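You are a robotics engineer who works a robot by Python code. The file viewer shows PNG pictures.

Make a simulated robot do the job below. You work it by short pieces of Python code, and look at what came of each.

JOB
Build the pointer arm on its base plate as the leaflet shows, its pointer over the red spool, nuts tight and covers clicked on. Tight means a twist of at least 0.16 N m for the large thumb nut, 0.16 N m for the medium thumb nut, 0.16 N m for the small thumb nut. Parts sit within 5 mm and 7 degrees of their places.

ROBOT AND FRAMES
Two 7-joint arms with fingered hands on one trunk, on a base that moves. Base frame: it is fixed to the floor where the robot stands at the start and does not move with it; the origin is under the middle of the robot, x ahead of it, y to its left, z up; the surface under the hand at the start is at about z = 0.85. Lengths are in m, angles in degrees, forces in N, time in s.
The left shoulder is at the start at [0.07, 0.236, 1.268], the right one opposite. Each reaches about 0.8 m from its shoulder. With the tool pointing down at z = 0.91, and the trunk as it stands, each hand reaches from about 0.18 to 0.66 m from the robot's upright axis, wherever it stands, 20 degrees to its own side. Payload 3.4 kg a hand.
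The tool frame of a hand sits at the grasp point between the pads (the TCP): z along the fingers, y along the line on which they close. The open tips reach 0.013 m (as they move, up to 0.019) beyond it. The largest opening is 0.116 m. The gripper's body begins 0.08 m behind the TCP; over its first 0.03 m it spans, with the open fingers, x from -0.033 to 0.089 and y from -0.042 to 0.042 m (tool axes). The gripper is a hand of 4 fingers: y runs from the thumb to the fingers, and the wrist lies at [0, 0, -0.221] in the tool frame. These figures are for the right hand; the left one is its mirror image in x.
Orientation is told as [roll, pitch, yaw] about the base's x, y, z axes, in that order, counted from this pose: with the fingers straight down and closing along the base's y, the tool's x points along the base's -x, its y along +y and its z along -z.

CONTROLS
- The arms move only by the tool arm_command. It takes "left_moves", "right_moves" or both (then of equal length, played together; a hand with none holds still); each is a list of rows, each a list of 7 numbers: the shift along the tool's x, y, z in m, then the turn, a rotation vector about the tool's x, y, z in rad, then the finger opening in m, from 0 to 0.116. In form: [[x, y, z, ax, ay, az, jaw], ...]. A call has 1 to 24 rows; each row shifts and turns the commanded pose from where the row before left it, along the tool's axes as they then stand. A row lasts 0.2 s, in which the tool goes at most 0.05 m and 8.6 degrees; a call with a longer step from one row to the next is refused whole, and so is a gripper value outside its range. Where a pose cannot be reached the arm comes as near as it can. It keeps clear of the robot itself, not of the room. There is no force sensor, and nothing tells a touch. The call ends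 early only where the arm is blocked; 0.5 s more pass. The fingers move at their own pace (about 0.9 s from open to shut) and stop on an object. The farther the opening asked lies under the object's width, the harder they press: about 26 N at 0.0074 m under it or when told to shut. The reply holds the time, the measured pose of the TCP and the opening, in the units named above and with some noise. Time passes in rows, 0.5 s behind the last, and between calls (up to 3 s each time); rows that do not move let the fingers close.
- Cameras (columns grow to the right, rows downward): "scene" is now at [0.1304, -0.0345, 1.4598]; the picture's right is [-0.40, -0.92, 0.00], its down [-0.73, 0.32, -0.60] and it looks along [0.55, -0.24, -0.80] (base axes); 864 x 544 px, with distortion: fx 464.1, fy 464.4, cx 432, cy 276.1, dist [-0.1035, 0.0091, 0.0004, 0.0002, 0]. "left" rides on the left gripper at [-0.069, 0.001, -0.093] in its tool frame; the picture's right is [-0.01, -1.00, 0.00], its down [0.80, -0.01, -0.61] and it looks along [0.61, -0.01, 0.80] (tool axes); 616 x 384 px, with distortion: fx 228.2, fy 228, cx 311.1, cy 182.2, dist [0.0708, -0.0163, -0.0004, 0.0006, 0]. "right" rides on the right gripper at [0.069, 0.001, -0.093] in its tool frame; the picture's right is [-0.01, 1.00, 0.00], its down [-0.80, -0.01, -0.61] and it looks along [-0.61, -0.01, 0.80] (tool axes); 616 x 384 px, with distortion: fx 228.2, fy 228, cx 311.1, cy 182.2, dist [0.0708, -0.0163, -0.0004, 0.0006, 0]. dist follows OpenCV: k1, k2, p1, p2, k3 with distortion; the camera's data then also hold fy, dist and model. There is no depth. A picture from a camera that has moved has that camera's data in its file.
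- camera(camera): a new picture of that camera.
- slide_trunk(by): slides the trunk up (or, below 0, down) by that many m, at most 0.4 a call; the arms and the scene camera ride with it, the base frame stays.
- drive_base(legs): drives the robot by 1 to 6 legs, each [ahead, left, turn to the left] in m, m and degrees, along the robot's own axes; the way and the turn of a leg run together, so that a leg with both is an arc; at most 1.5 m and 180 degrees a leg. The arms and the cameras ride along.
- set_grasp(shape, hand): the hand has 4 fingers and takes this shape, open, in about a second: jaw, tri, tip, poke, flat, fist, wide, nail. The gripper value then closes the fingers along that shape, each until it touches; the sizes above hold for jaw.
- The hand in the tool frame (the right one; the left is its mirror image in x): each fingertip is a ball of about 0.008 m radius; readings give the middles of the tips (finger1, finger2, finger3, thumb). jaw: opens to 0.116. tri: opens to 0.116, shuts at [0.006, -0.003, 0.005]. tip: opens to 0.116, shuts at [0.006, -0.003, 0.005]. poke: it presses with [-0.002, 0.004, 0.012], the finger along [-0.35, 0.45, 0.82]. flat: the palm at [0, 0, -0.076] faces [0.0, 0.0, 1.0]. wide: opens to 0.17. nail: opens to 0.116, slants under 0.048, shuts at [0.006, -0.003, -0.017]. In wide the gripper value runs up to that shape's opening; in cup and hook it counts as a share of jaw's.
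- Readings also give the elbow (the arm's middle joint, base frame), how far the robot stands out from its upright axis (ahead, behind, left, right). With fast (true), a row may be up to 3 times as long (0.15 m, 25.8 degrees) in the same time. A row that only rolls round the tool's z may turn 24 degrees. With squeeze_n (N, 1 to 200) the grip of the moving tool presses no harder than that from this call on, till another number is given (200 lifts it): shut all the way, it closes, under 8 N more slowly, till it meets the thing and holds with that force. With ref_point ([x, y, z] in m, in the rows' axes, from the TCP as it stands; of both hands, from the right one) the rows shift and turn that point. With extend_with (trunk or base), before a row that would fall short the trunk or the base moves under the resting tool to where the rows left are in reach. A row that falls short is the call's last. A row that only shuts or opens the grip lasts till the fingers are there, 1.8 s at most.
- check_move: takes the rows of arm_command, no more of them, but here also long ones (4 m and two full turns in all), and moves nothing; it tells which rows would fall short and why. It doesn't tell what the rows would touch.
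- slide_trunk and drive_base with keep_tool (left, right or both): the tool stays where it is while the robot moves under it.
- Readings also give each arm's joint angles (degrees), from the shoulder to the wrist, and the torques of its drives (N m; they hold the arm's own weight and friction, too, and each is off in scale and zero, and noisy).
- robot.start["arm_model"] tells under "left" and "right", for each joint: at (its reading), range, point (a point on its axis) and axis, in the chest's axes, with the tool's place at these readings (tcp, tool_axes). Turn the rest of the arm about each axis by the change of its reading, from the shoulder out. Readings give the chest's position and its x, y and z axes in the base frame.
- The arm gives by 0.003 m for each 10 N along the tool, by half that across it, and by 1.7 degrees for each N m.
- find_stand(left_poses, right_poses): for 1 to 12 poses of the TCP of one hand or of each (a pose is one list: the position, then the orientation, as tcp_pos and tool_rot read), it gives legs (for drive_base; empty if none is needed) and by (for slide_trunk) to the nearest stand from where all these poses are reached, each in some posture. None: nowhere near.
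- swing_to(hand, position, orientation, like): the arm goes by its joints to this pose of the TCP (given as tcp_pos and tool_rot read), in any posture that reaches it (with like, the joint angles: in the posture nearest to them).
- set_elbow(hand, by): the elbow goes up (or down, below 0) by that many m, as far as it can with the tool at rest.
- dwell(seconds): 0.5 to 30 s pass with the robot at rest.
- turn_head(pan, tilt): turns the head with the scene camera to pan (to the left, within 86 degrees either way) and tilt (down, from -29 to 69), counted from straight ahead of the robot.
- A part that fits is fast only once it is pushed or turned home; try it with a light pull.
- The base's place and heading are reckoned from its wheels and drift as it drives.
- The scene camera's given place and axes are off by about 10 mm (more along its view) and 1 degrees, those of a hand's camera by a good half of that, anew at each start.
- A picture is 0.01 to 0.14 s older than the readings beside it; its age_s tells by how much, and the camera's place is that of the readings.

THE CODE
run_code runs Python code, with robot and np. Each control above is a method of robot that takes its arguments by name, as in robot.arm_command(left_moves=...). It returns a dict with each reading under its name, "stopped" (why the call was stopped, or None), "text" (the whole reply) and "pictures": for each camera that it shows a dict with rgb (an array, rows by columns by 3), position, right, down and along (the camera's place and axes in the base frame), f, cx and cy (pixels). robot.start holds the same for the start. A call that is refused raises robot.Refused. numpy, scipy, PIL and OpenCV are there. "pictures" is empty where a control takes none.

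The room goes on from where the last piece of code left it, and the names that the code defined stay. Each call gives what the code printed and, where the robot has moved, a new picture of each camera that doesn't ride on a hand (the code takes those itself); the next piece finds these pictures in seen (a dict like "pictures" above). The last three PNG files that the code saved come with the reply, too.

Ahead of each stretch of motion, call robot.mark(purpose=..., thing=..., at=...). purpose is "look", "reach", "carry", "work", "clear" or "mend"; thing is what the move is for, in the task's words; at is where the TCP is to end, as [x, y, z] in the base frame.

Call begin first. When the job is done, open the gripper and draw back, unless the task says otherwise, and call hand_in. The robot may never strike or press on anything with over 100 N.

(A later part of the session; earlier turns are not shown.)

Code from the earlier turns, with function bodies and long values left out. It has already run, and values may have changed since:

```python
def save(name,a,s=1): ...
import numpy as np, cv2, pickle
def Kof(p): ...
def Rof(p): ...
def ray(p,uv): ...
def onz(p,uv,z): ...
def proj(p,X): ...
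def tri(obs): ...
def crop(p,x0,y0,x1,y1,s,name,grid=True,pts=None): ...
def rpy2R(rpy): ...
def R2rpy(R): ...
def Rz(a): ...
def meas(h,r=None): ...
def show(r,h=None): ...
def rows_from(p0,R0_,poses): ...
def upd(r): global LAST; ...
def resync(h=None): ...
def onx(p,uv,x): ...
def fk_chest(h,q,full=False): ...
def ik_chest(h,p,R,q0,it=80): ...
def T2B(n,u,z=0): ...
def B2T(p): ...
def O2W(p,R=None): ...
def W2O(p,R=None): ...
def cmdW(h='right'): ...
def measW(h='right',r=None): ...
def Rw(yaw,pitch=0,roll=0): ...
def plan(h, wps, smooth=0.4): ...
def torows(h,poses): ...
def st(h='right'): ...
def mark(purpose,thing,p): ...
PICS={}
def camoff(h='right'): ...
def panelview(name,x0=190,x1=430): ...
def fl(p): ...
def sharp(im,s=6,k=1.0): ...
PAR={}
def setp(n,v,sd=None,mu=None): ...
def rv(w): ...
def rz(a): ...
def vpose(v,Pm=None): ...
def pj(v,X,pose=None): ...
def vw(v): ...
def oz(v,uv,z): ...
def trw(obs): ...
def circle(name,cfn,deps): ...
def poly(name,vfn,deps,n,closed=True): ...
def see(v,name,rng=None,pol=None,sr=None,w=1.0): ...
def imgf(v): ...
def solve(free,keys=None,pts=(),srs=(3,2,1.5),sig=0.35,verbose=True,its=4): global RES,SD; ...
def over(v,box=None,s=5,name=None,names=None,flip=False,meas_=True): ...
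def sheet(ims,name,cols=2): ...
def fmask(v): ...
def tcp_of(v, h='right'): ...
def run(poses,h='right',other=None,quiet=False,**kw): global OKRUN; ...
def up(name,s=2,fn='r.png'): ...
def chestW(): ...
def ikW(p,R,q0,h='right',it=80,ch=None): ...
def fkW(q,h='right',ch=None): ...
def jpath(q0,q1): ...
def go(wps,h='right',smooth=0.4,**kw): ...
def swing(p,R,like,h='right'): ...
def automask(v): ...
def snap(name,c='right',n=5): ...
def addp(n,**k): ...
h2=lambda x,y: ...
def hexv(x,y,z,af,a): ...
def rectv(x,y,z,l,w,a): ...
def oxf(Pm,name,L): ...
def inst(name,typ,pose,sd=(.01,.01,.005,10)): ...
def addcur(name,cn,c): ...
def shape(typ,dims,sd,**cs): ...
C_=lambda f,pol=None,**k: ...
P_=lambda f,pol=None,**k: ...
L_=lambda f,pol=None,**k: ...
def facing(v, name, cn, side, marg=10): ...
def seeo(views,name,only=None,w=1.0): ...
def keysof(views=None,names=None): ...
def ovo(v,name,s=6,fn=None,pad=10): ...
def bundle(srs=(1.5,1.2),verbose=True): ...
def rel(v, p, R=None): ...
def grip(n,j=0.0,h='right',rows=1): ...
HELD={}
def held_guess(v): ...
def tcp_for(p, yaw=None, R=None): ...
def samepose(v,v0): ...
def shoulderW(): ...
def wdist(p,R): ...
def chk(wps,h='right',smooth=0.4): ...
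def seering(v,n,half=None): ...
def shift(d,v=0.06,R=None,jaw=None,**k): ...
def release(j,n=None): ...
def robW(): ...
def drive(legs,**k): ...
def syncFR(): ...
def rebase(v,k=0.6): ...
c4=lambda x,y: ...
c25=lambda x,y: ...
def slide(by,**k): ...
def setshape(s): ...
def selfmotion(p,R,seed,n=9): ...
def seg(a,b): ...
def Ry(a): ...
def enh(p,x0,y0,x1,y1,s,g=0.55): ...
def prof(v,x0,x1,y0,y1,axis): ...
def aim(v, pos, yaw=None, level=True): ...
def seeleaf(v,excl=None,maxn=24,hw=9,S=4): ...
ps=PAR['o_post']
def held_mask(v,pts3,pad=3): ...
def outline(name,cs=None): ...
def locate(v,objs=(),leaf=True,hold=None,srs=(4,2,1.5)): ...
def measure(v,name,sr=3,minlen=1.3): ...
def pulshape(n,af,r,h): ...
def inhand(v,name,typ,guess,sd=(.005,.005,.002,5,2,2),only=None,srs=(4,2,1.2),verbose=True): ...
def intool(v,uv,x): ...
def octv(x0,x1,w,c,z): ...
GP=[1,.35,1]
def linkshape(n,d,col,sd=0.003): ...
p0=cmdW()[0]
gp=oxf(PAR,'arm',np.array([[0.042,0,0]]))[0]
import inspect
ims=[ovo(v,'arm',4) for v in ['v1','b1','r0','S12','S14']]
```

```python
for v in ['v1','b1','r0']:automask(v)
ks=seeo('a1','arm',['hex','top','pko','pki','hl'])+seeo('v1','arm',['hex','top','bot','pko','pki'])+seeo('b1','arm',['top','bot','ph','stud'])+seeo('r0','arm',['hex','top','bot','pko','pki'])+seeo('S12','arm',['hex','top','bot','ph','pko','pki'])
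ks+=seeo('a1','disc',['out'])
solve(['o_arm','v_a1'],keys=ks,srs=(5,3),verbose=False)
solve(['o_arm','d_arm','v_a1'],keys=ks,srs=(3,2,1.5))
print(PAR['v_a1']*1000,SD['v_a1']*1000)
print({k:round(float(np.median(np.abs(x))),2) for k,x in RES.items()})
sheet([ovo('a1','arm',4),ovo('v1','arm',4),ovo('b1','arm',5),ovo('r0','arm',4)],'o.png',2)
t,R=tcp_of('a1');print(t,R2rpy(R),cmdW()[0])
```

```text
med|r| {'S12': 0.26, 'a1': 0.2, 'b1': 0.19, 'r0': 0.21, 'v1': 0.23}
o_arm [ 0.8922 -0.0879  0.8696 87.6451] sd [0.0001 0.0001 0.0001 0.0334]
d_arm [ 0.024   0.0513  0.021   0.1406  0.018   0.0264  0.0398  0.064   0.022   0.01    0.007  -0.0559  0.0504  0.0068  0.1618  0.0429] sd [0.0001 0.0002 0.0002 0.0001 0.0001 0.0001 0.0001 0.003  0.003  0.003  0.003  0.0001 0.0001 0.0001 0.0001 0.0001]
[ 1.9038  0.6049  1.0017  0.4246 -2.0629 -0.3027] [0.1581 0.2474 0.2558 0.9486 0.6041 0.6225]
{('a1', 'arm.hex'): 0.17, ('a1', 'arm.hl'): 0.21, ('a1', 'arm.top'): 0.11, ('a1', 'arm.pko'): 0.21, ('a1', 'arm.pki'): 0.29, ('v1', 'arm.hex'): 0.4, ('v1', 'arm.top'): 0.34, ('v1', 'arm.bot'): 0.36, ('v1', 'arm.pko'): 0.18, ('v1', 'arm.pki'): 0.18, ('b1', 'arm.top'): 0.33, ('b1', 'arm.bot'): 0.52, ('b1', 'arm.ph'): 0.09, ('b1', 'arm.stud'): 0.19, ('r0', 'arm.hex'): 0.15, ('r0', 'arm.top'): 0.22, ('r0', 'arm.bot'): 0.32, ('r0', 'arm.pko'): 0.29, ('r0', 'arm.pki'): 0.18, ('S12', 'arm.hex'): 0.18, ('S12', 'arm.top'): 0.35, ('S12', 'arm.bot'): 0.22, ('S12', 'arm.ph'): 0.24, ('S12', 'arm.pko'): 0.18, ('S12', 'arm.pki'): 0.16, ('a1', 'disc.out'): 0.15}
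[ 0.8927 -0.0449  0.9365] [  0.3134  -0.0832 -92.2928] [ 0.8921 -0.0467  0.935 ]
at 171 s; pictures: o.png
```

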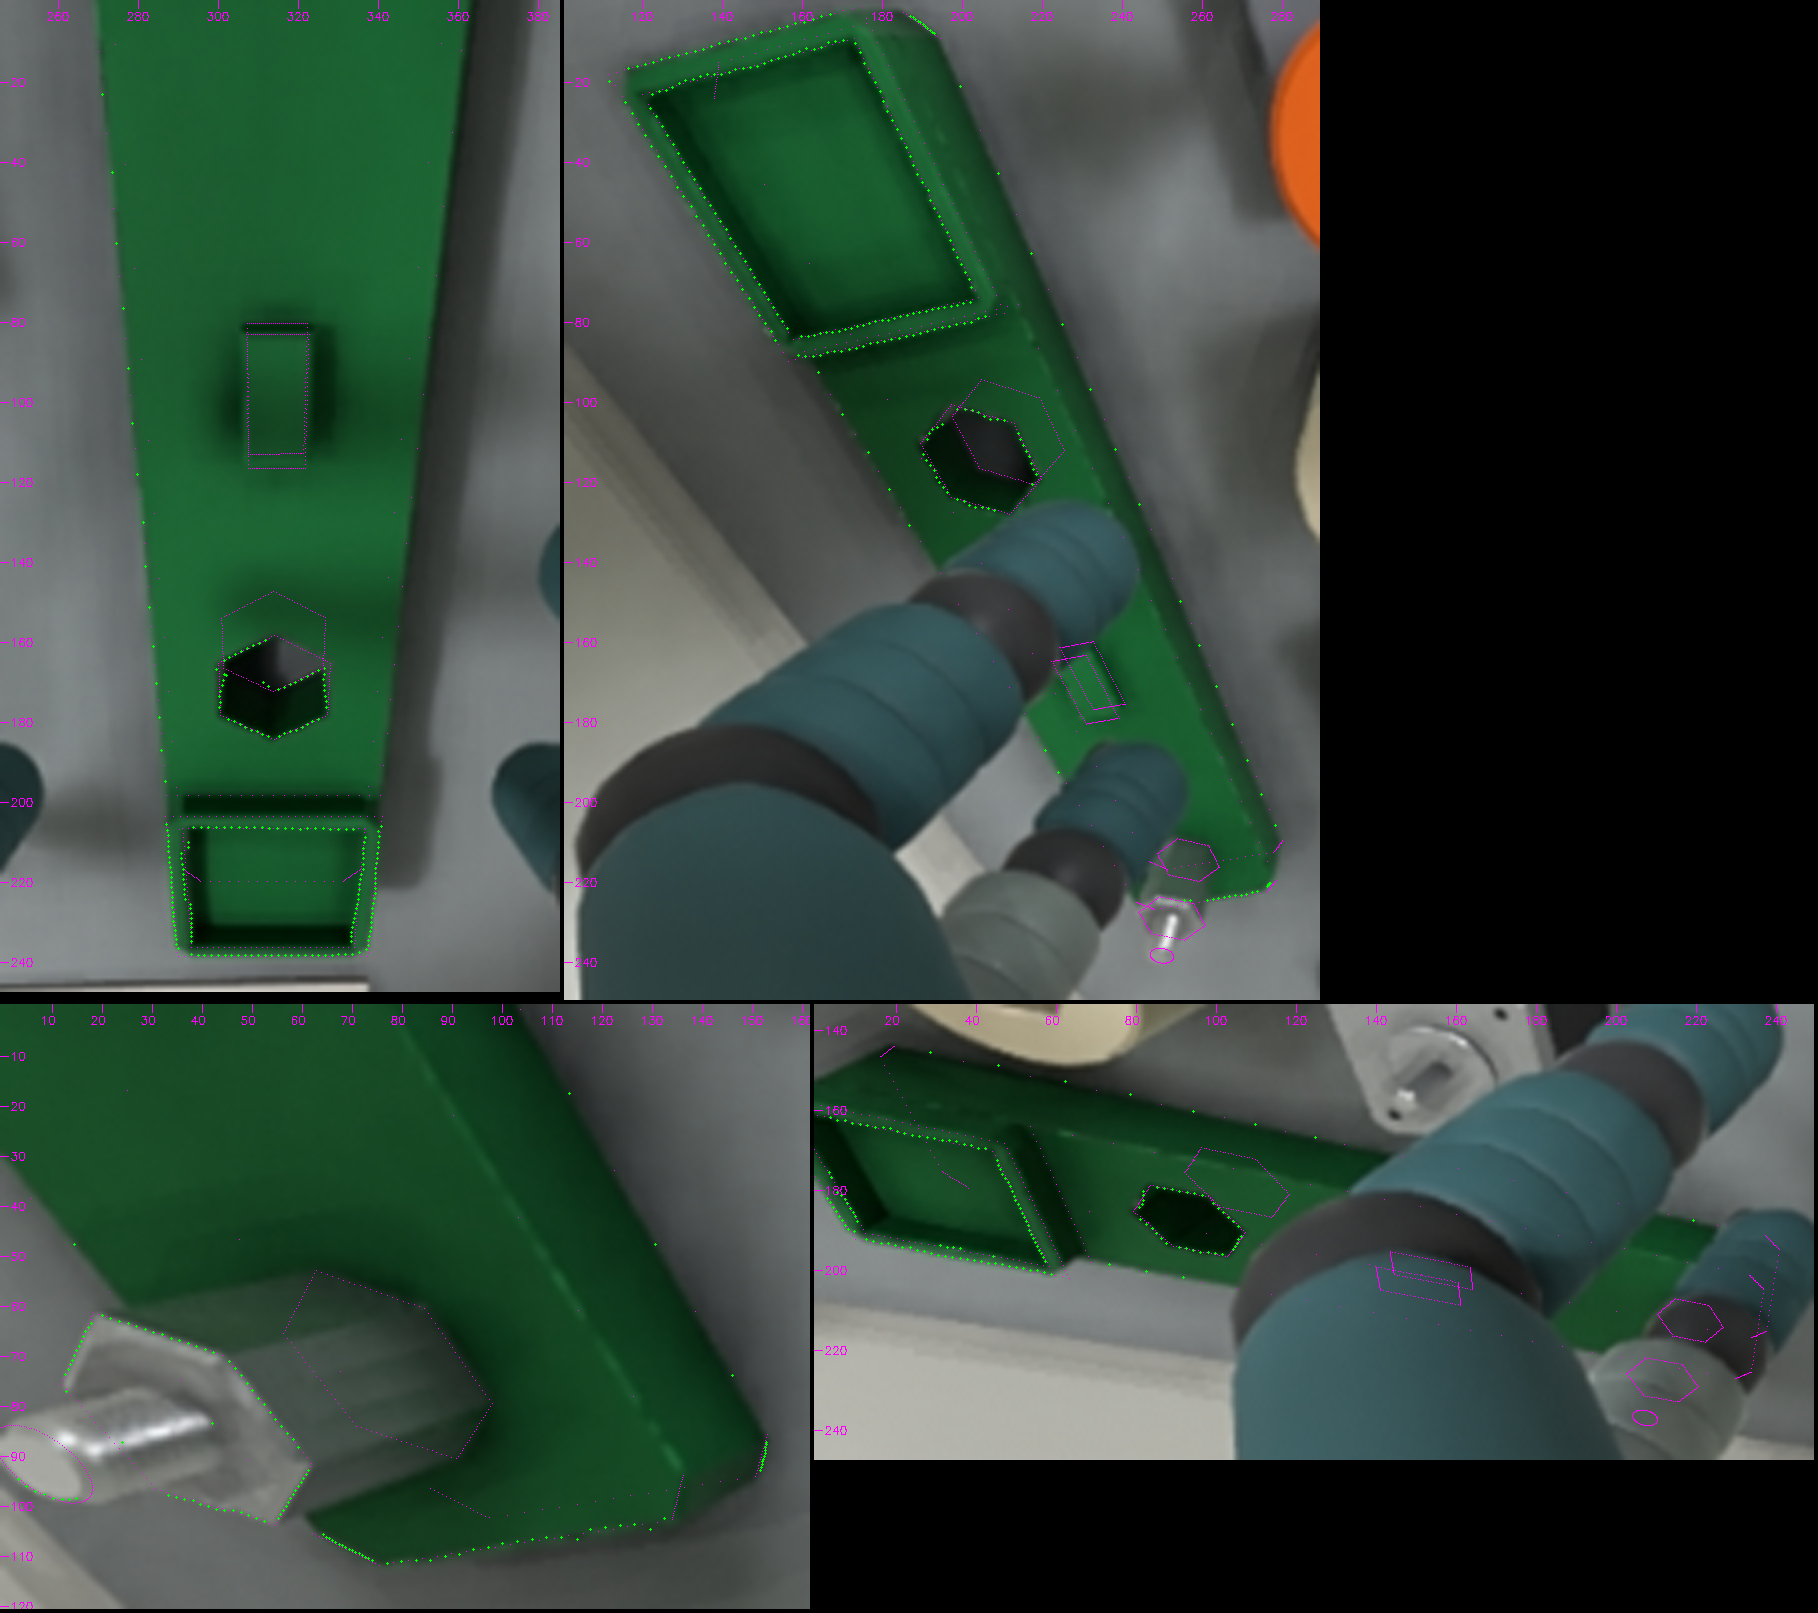

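```python
o=PAR['o_arm'];gp=oxf(PAR,'arm',np.array([[0.043,0,0]]))[0];gp[2]=0.8665
p,R=rel('a1',gp,Rw(o[3]+180));print(p,R2rpy(R))
mark('reach','green upper arm',gp)
go([(p,R,0.064,0.12)])
grip(24)
snap('a2');up('a2')
```

```text
[ 0.8933 -0.0468  0.865 ] [ -0.3135   0.0829 -92.4626]
right t=172.8 W [ 0.8921 -0.0451  0.8636] [  0.    0.1 -92.3] err mm [-1.3  1.6 -1.4] deg [ 0.   -0.31  0.17] op 0.0631 q [74.9, 6.0, -96.6, 39.7, -93.4, 73.0, -142.5] tq [14.07, -1.37, 4.01, -0.35, 0.09, -0.01, 0.06] chest z 1.2506
right t=174.1 W [ 0.8921 -0.045   0.8634] [  0.    0.1 -92.4] err mm [-1.2  1.7 -1.6] deg [ 0.   -0.31  0.07] op 0.0462 q [74.9, 6.0, -96.6, 39.8, -93.4, 73.0, -142.5] tq [15.03, -0.48, 4.01, 0.1, 0.06, -0.05, 0.11] chest z 1.2506
 tips [[0.0192, 0.0302, 0.004], [-0.0191, 0.0305, 0.0048], [-0.018, -0.0305, 0.0045], [0.0194, -0.0299, 0.0038]]
at 174 s; pictures: scene, r.png
```

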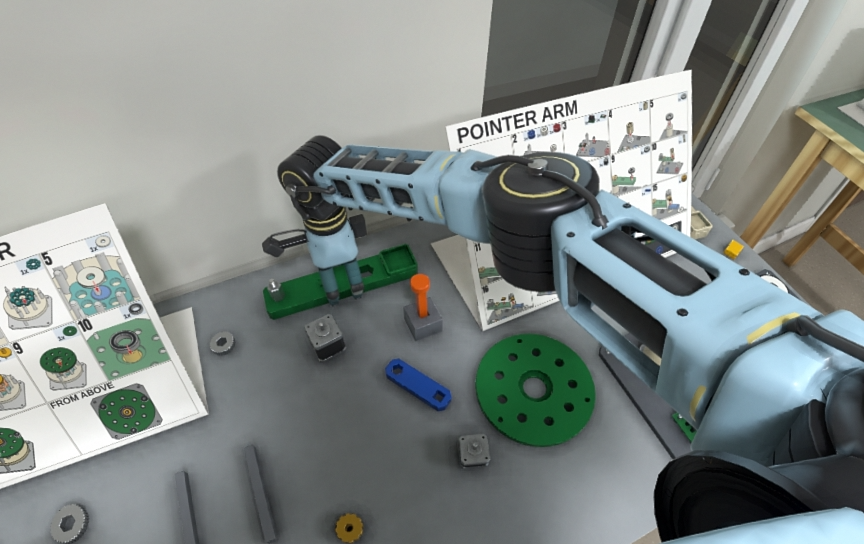

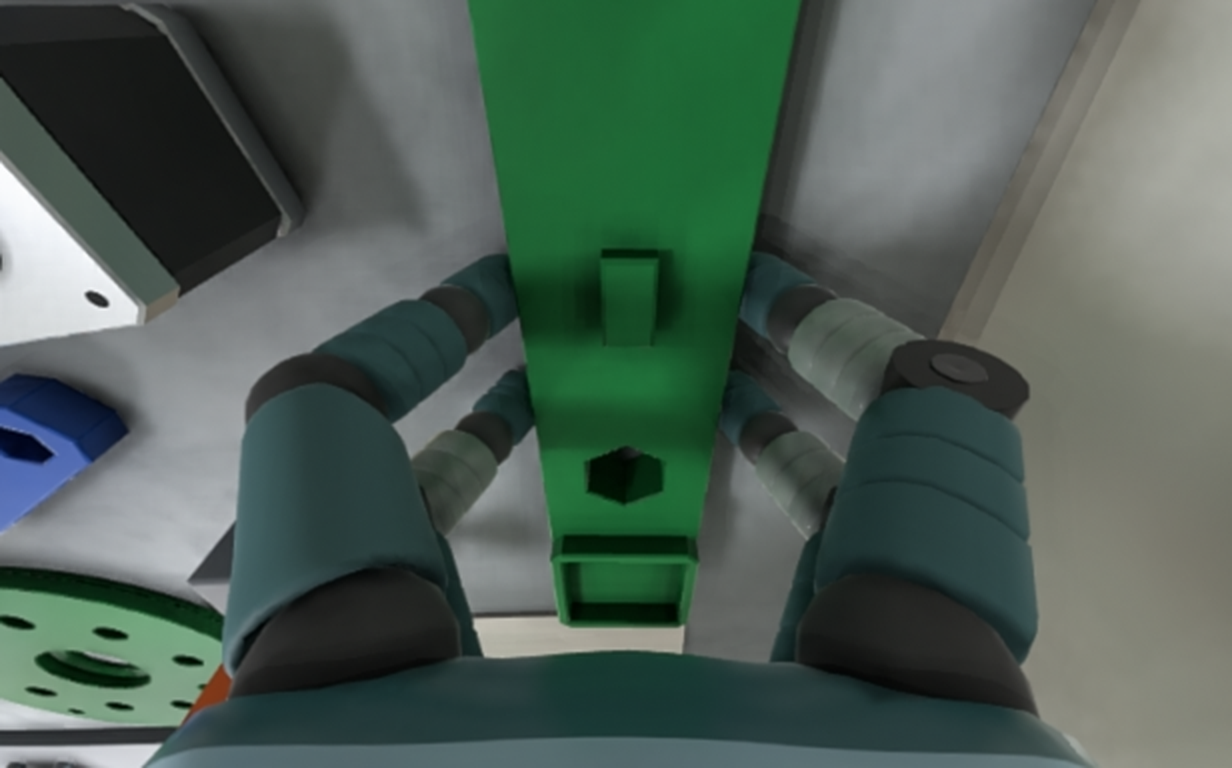

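```python
samepose_=None
inhand('a2','H','arm',list(oxf(PAR,'arm',np.array([[0,0,0]]))[0]+[-.002,-.0006,-.001])+[PAR['o_arm'][3]],only=['hex','top','pko','pki','ribb'])
ovo('a2','H',3,'o.png')
def leafd(X):
    # signed distance in front of leaflet 1 (inf outside its extent)
    X=np.reshape(X,(-1,3));d=(0.727-X[:,0])*np.cos(np.radians(30))+(X[:,2]-0.848)*np.sin(np.radians(30))
    s=(X[:,0]-0.727)*np.sin(np.radians(30))+(X[:,2]-0.848)*np.cos(np.radians(30))
    du=np.maximum(0,np.maximum(X[:,1]+0.211,-0.635-X[:,1]));ds=np.maximum(0,s-0.303)
    return np.sqrt(np.maximum(d,0)**2*(1)+du**2+ds**2)
HANDPTS=np.array([[x,y,z] for x in (-.033,.033) for y in (-.06,.06) for z in (0.01,-.06)]+[[.11,y,z] for y in (-.025,.025) for z in (-.08,-.12)]+[[-.075,y,z] for y in (-.02,.02) for z in (-.12,-.17)])
def clear(poses,loc=None):
    out=[]
    for p,R,j in poses:
        A=HANDPTS if loc is None else np.r_[HANDPTS,loc];X=A@R.T+p
        out.append((leafd(X).min(),0.985-X[:,0].max(),X[:,2].min()))
    out=np.array(out);print('leaf',out[:,0].round(3));print('wall',out[:,1].round(3));print('low',out[:,2].round(3))
loc=np.array([[x,y,z] for x in np.linspace(-.081,.162,6) for y in (-.025,.025) for z in (-.021,0)])@HELD['R'].T+HELD['p']
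pT,RT=tcp_for([ps[0],ps[1],0.968+0.021+0.010],-90.5);print(pT,R2rpy(RT))
p0=cmdW()[0]
wps=[(p0+[-.002,0,.06],None,None,0.15),([0.85,-0.05,1.0],Rw(262),None,0.2),([0.70,-0.10,1.015],Rw(200)),([0.645,-0.24,1.015],Rw(140)),([0.60,-0.42,1.012],Rw(98)),(pT,RT,None,0.12)]
clear(plan('right',wps),loc);print(chk(wps))
```

```text
in hand a2 tool xyz mm [-42.71  -0.85  -5.43] world [ 0.8902 -0.0883  0.8694 87.0387 -0.238   0.596 ] sd [0.0001 0.0001 0.0002 0.054  0.1161 0.3098] res 0.16
[ 0.5715 -0.4639  0.994 ] [ 0.4361  0.5857 90.1309]
leaf [0.039 0.039 0.039 0.037 0.034 0.03  0.03  0.054 0.074 0.072 0.082 0.087 0.082 0.08  0.055 0.025 0.028 0.026 0.036 0.048 0.062 0.078 0.096 0.115
 0.125 0.134 0.142 0.148 0.15 ]
wall [0.03  0.031 0.036 0.049 0.067 0.084 0.1   0.106 0.114 0.124 0.135 0.149 0.162 0.171 0.18  0.186 0.193 0.202 0.213 0.227 0.243 0.262 0.283 0.303
 0.314 0.326 0.339 0.349 0.353]
low [0.856 0.877 0.908 0.94  0.969 0.983 0.986 0.988 0.99  0.992 0.994 0.996 0.997 0.998 0.998 0.998 0.998 0.998 0.998 0.998 0.997 0.997 0.996 0.996
 0.995 0.991 0.985 0.98  0.978]
True
at 174 s; pictures: scene, o.png
```

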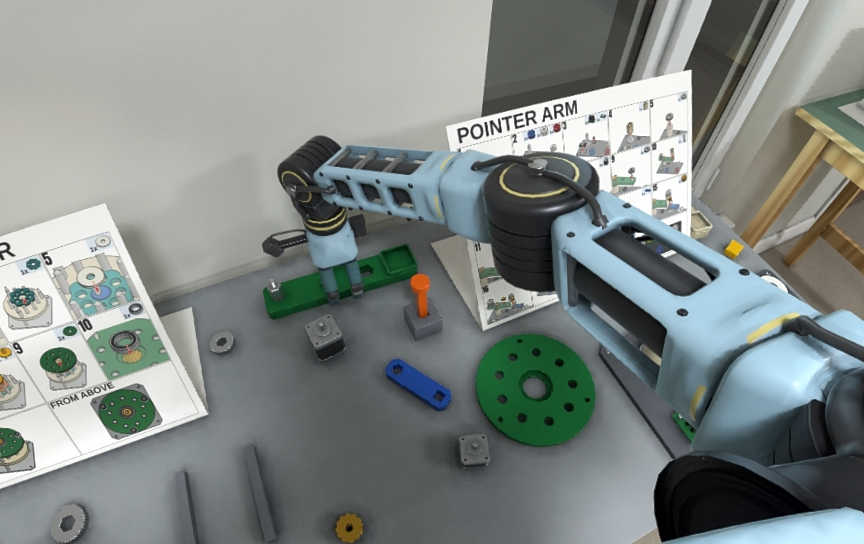

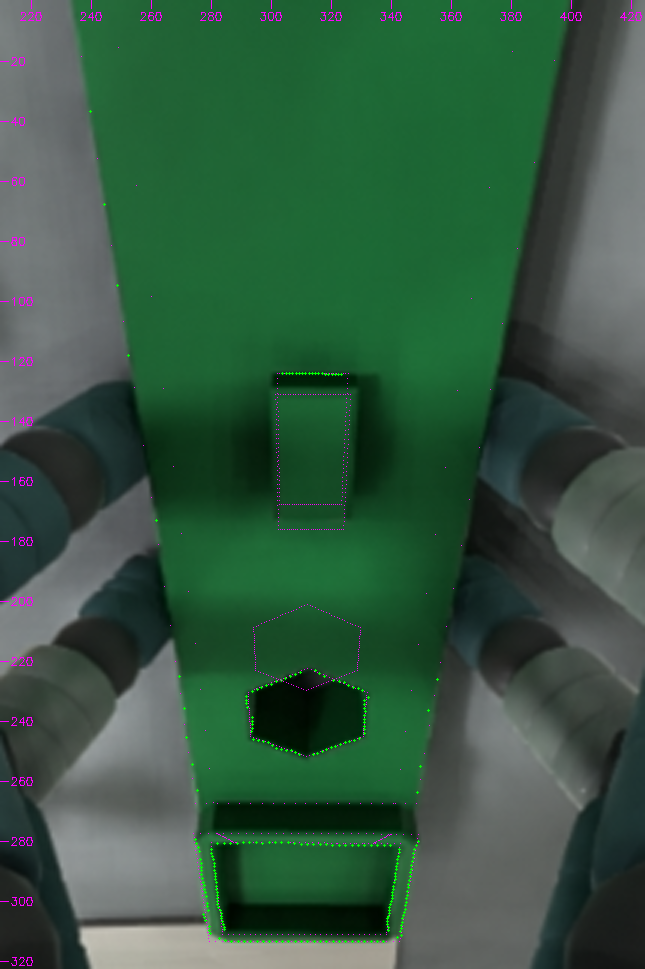

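```python
wps=[(p0+[-.002,0.002,.06],None,None,0.15),([0.85,-0.04,1.0],Rw(262),None,0.2),([0.685,-0.08,1.015],Rw(200)),([0.632,-0.23,1.015],Rw(140)),([0.595,-0.42,1.012],Rw(98)),(pT,Rw(89.8),None,0.12)]
clear(plan('right',wps),loc)
mark('carry','green upper arm',pT)
go(wps)
snap('a3');up('a3');snap('S15','scene')
```

```text
leaf [0.039 0.04  0.041 0.043 0.043 0.041 0.042 0.064 0.09  0.09  0.101 0.109 0.105 0.101 0.076 0.047 0.04  0.04  0.047 0.058 0.071 0.086 0.102 0.12
 0.13  0.137 0.144 0.149 0.151]
wall [0.03  0.031 0.036 0.049 0.067 0.085 0.104 0.112 0.121 0.133 0.146 0.162 0.175 0.185 0.194 0.2   0.206 0.215 0.226 0.239 0.254 0.271 0.29  0.31
 0.319 0.329 0.341 0.35  0.353]
low [0.856 0.877 0.907 0.94  0.969 0.983 0.986 0.988 0.99  0.992 0.994 0.996 0.997 0.998 0.998 0.998 0.998 0.998 0.998 0.998 0.997 0.997 0.996 0.996
 0.995 0.991 0.985 0.979 0.977]
right t=181.2 W [ 0.5726 -0.4656  0.9933] [ 0.1 -0.1 90.2] err mm [ 1.  -1.7 -0.7] deg [0.1  0.1  0.41] op 0.0463 q [89.7, 118.2, -96.4, 119.8, -93.1, 84.2, 1.7] tq [1.25, -0.2, 6.72, 0.14, 0.01, 0.09, 0.13] chest z 1.2498
at 181 s; pictures: scene, r.png
```

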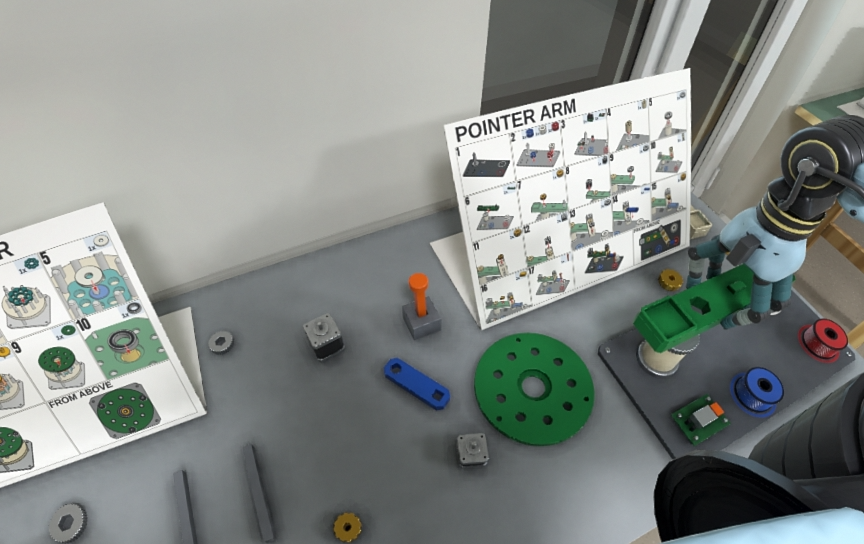

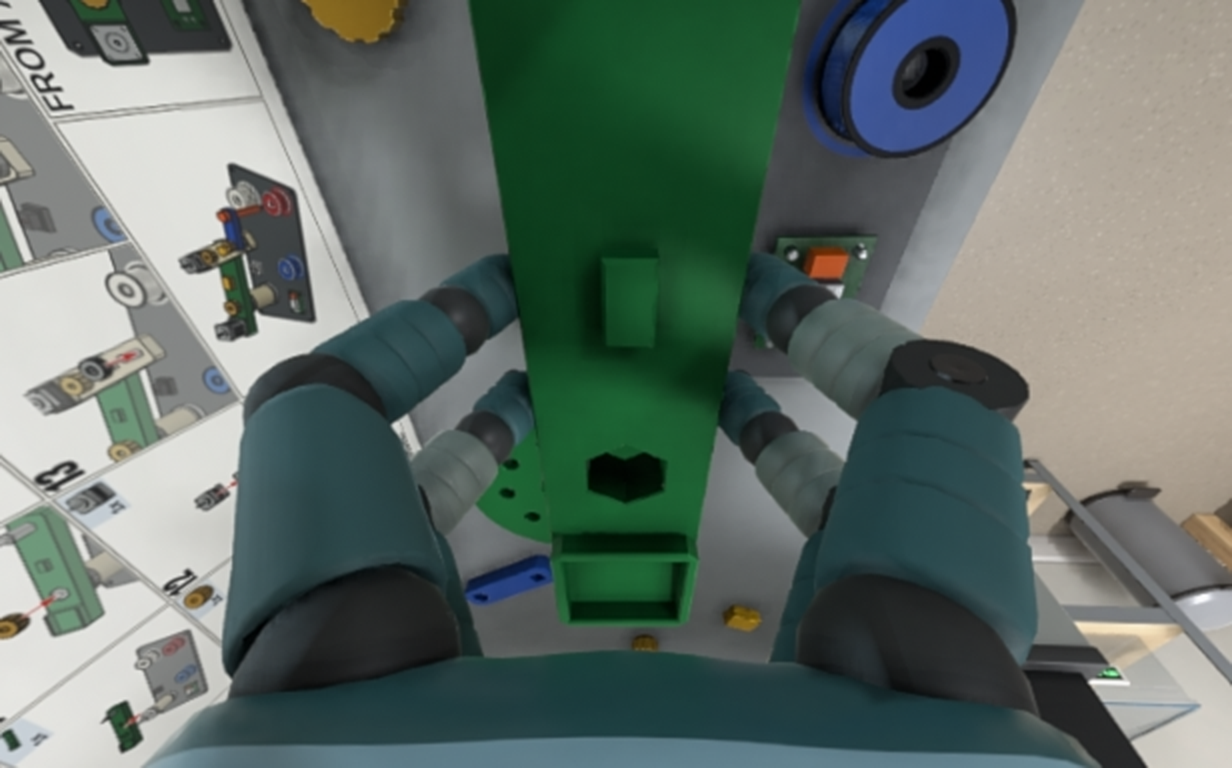

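```python
locate('a3',['spbP',('pcbP',['out'])],hold=4)
automask('a3')
inhand('a3','H','arm',held_guess('a3'),only=['hex','top','pko','pki'])
print(ps,PAR['o_post'],PAR['d_post'])
print(cmdW()[0],tcp_of('a3')[0])
im1=ovo('a3','H',3);im2=ovo('a3','spbP',4);im3=ovo('a3','pcbP',6)
PAR['o_H']=np.array(held_guess('a3'));im4=ovo('S15','H',5)
sheet([im1,im2,im3,im4],'o.png',2)
```

```text
a3 leaf pts 24 corr [-1.7 -0.3  0.7  1.  -0.3 -0.7] sd [0.22 0.14 0.1  0.69 0.66 0.38] res {'spbP.lab': 0.17, 'spbP.hub': 0.4, 'pt': 0.07}
in hand a3 tool xyz mm [-42.6   -0.63  -5.29] world [  0.5729  -0.4225   0.9973 -90.6088   0.1672  -0.7141] sd [0.     0.0002 0.0001 0.0345 0.0683 0.3686] res 0.31
[  0.5723  -0.4211   0.8598 -90.4674] [  0.5723  -0.4211   0.8598 -90.4674] [0.0232 0.0921 0.0301 0.0067 0.0045 0.108 ]
[ 0.5715 -0.4639  0.994 ] [ 0.5723 -0.4651  0.992 ]
at 181 s; pictures: o.png
```

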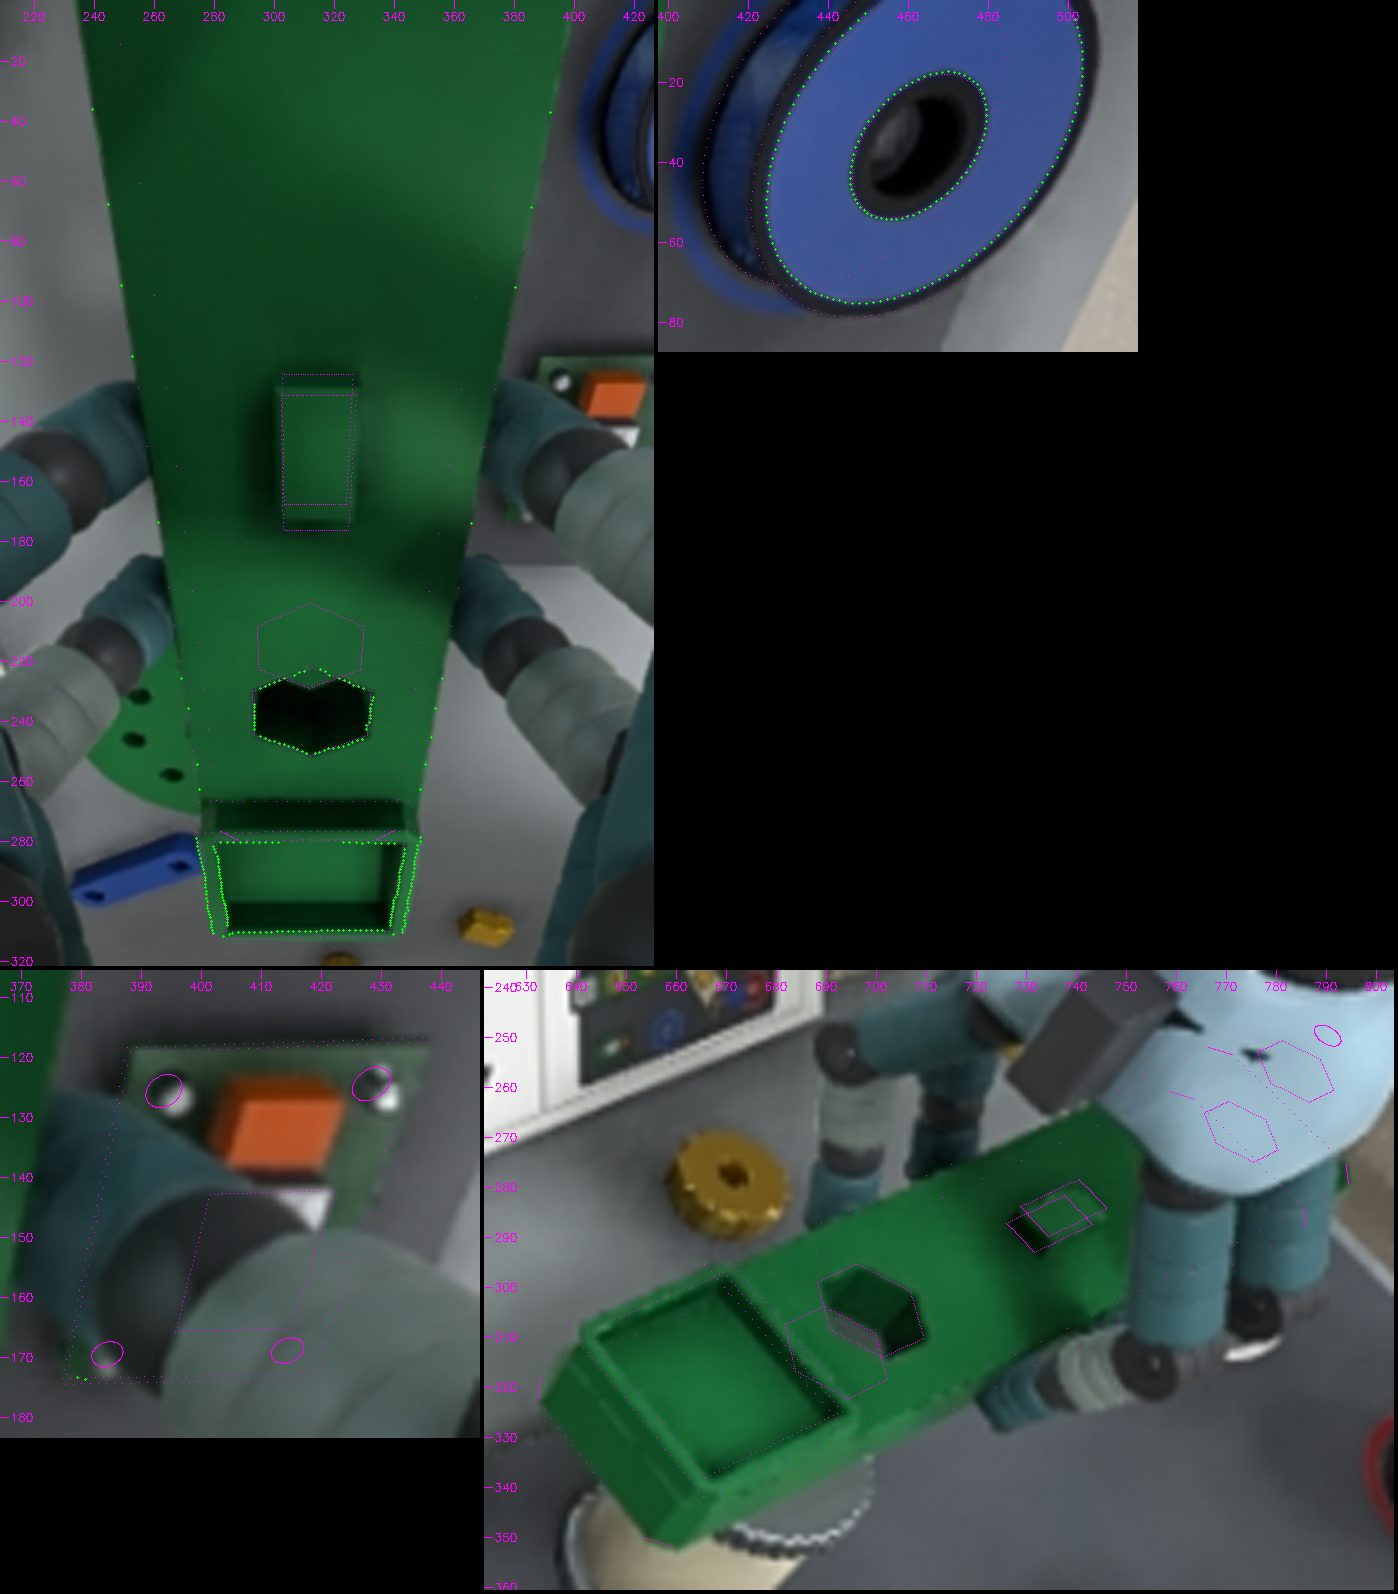

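```python
p,R=aim('a3',[ps[0],ps[1],0.952+0.021+0.003],-90.5,level=False);print(p-cmdW()[0],R2rpy(R))
go([(p,R,None,0.06)])
snap('a4');locate('a4',['spbP'],hold=4);automask('a4');inhand('a4','H','arm',held_guess('a4'),only=['hex','top','pko','pki'])
snap('S16','scene');PAR['o_H']=np.array(held_guess('a4'))
sheet([ovo('a4','H',3),ovo('S16','H',5)],'o.png',2)
```

```text
[-0.0005  0.0014 -0.0213] [ 0.0001  0.0002 89.9077]
right t=183.2 W [ 0.5701 -0.4638  0.9705] [-0.3  0.  90.2] err mm [-1.  -1.3 -2.2] deg [ 0.  -0.3  0.3] op 0.0463 q [88.1, 118.1, -99.4, 120.1, -94.9, 79.7, 2.3] tq [1.14, 0.65, 6.5, 0.36, 0.04, 0.03, 0.11] chest z 1.2498
a4 leaf pts 24 corr [-0.4 -0.7  0.5  0.  -1.7 -2.3] sd [0.21 0.13 0.1  0.69 0.65 0.37] res {'spbP.lab': 0.08, 'spbP.hub': 0.42, 'pt': 0.07}
in hand a4 tool xyz mm [-43.    -0.62  -5.01] world [  0.5714  -0.42     0.9757 -90.6205  -0.0358  -0.7866] sd [0.     0.0002 0.0001 0.037  0.0736 0.3587] res 0.25
at 183 s; pictures: scene, o.png
```

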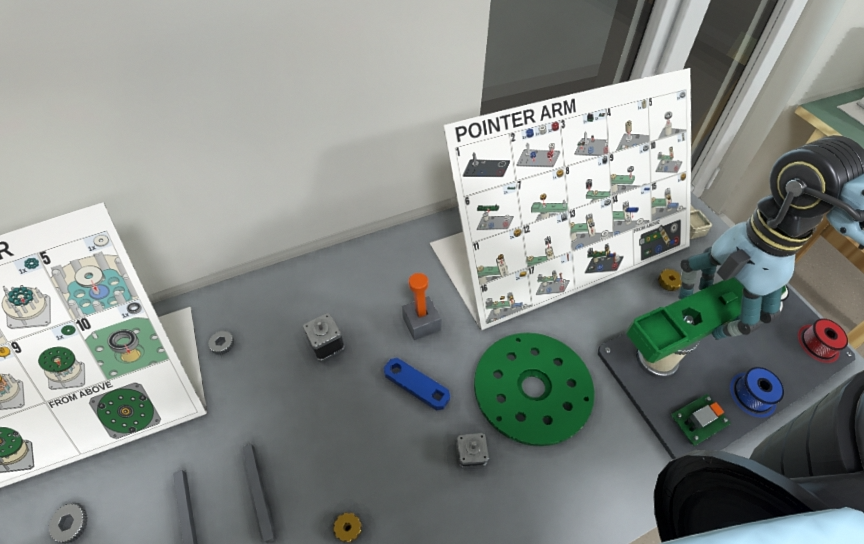

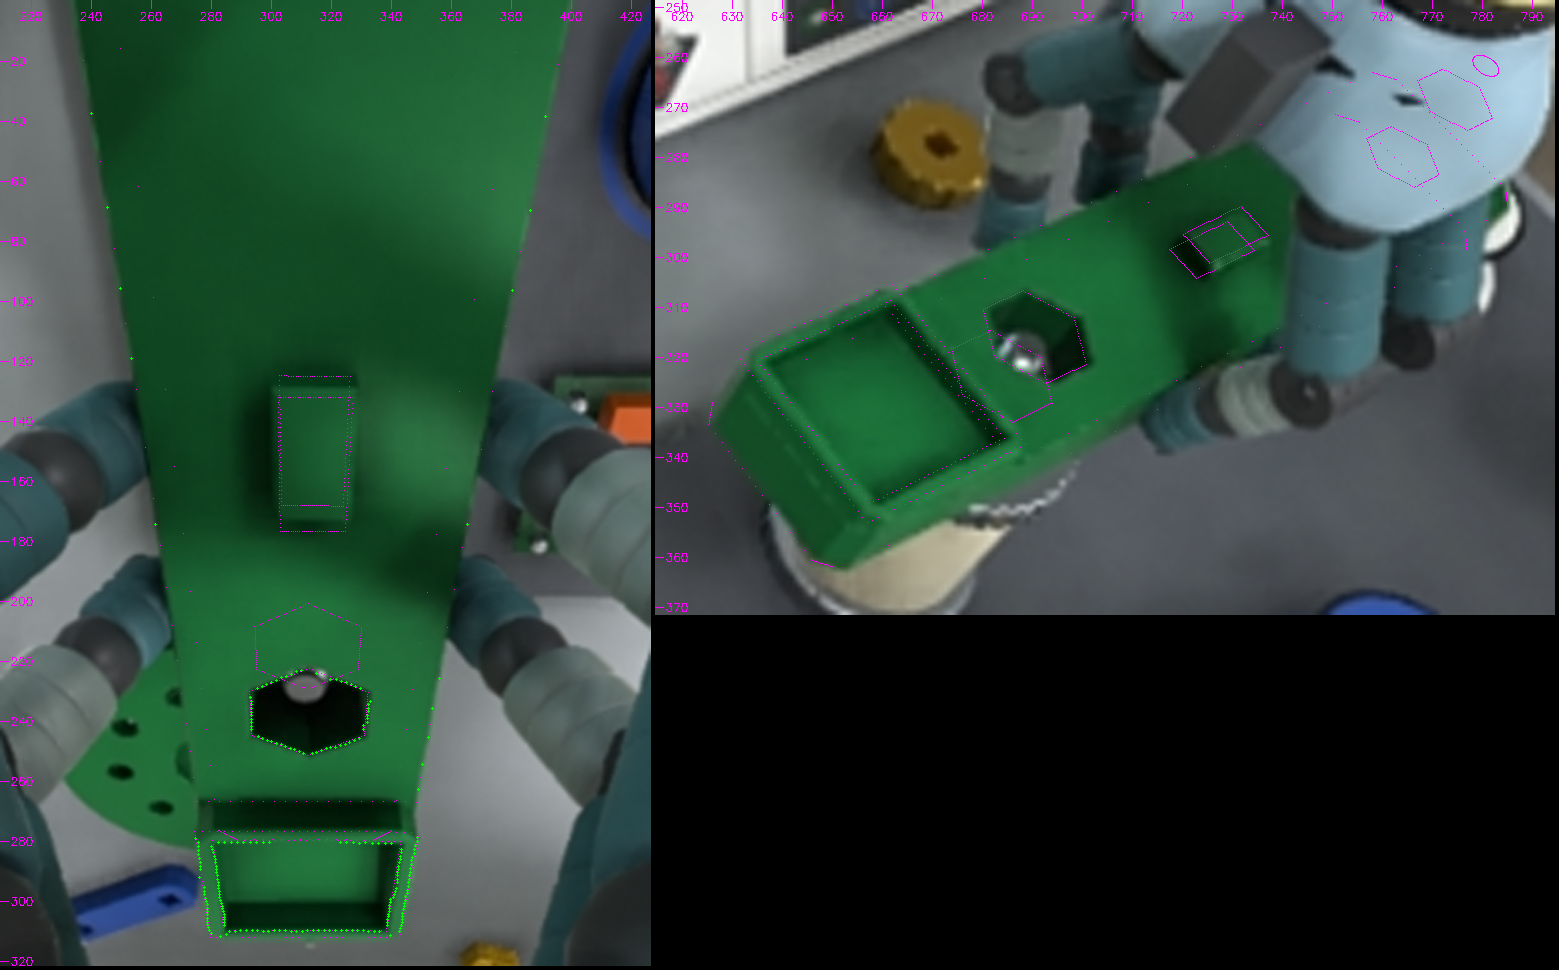

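```python
pc=cmdW()[0];d=np.array([0.0006,-0.0008,0])
mark('carry','green upper arm',[ps[0],ps[1]-0.043,0.951])
go([(pc+d+[0,0,-0.001],None,None,0.01),(pc+d+[0,0,-0.011],None,None,0.025)],smooth=0.2)
snap('a5');locate('a5',['spbP'],hold=4);automask('a5');inhand('a5','H','arm',held_guess('a5'),only=['top','pko','pki'])
snap('S16','scene');PAR['o_H']=np.array(held_guess('a5'))
sheet([ovo('a5','H',3),ovo('S16','H',5)],'o.png',2)
```

```text
right t=184.4 W [ 0.5717 -0.4641  0.96  ] [-0.1 -0.1 90.2] err mm [ 0.1 -0.8 -1.7] deg [ 0.1 -0.1  0.3] op 0.0461 q [89.1, 117.5, -102.0, 119.4, -95.9, 78.5, 2.4] tq [2.29, -0.1, 6.22, 1.07, 0.45, -0.2, 0.17] chest z 1.25
a5 leaf pts 24 corr [-1.3  0.4 -0.2 -0.4  0.3 -2.9] sd [0.21 0.13 0.09 0.72 0.65 0.37] res {'spbP.lab': 0.13, 'spbP.hub': 0.47, 'pt': 0.09}
in hand a5 tool xyz mm [-44.51  -0.53  -4.85] world [  0.5722  -0.4192   0.9643 -90.4987   0.3174  -0.3825] sd [0.     0.0004 0.0001 0.0325 0.082  0.3724] res 0.21
at 184 s; pictures: scene, o.png
```

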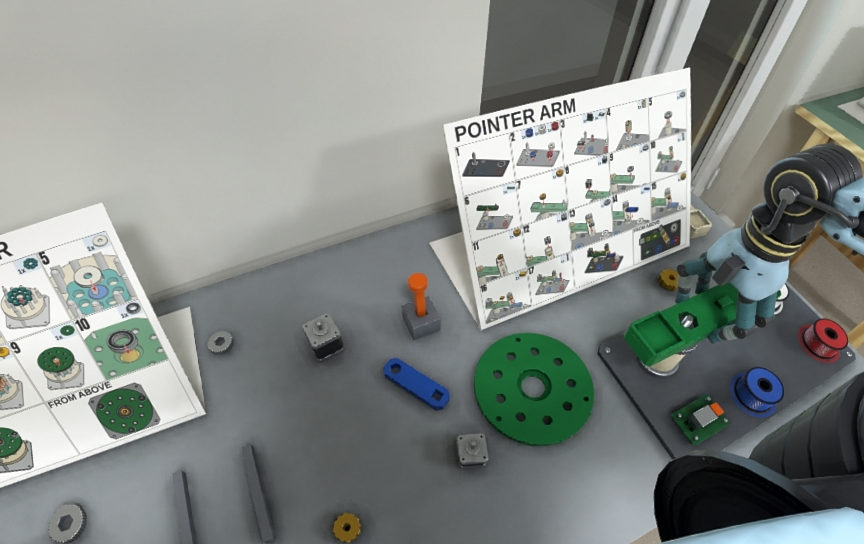

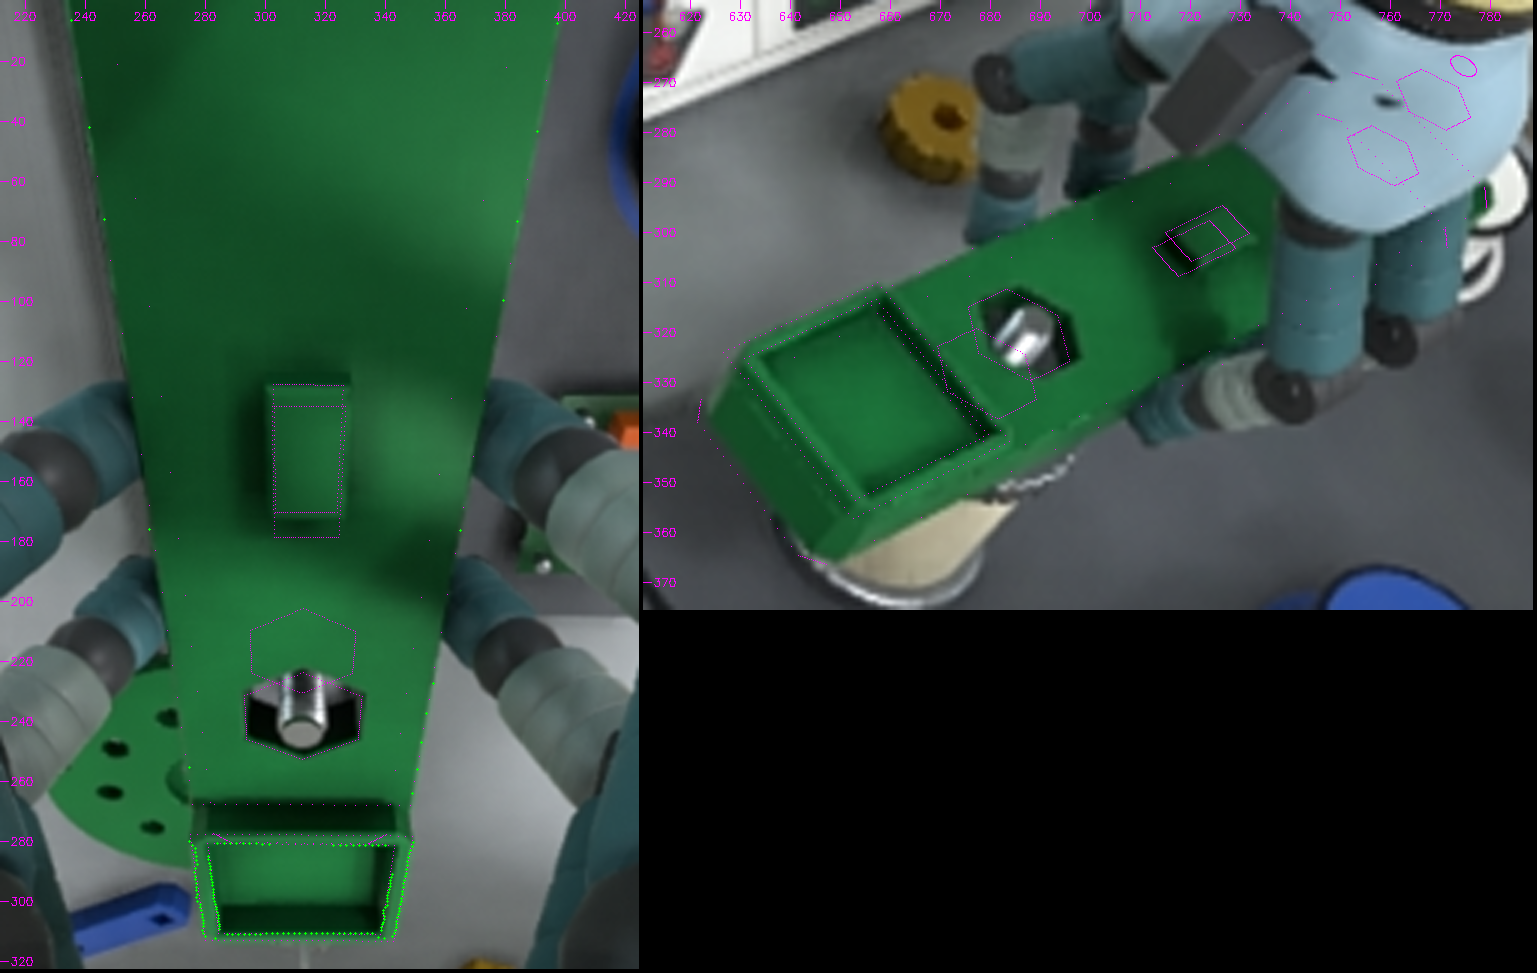

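```python
shift([0,0,-0.0115],0.025)
snap('a6');locate('a6',['spbP'],hold=4);automask('a6');HELD['p'][0]=-0.0425;inhand('a6','H','arm',held_guess('a6'),sd=(.001,.001,.001,2,1,1),only=['top','pko','pki','ribb'])
snap('S16','scene');PAR['o_H']=np.array(held_guess('a6'))
sheet([ovo('a6','H',3),ovo('S16','H',5)],'o.png',2)
```

```text
right t=185.6 W [ 0.5715 -0.4643  0.949 ] [-0.2  0.  90.2] err mm [-0.1 -1.  -1.2] deg [ 0.  -0.2  0.3] op 0.0461 q [88.4, 116.8, -103.5, 118.7, -96.7, 76.4, 2.5] tq [0.95, -1.44, 5.05, 1.15, 0.88, -0.3, 0.09] chest z 1.2492
a6 leaf pts 24 corr [-0.7 -0.3 -0.2 -1.2 -1.  -2.6] sd [0.2  0.12 0.09 0.71 0.63 0.36] res {'spbP.lab': 0.14, 'spbP.hub': 0.51, 'pt': 0.08}
in hand a6 tool xyz mm [-42.35  -0.54  -5.8 ] world [  0.5722  -0.4213   0.9552 -90.5428   0.6156  -1.103 ] sd [0.     0.0001 0.0001 0.0387 0.0681 0.3538] res 0.34
at 186 s; pictures: scene, o.png
```

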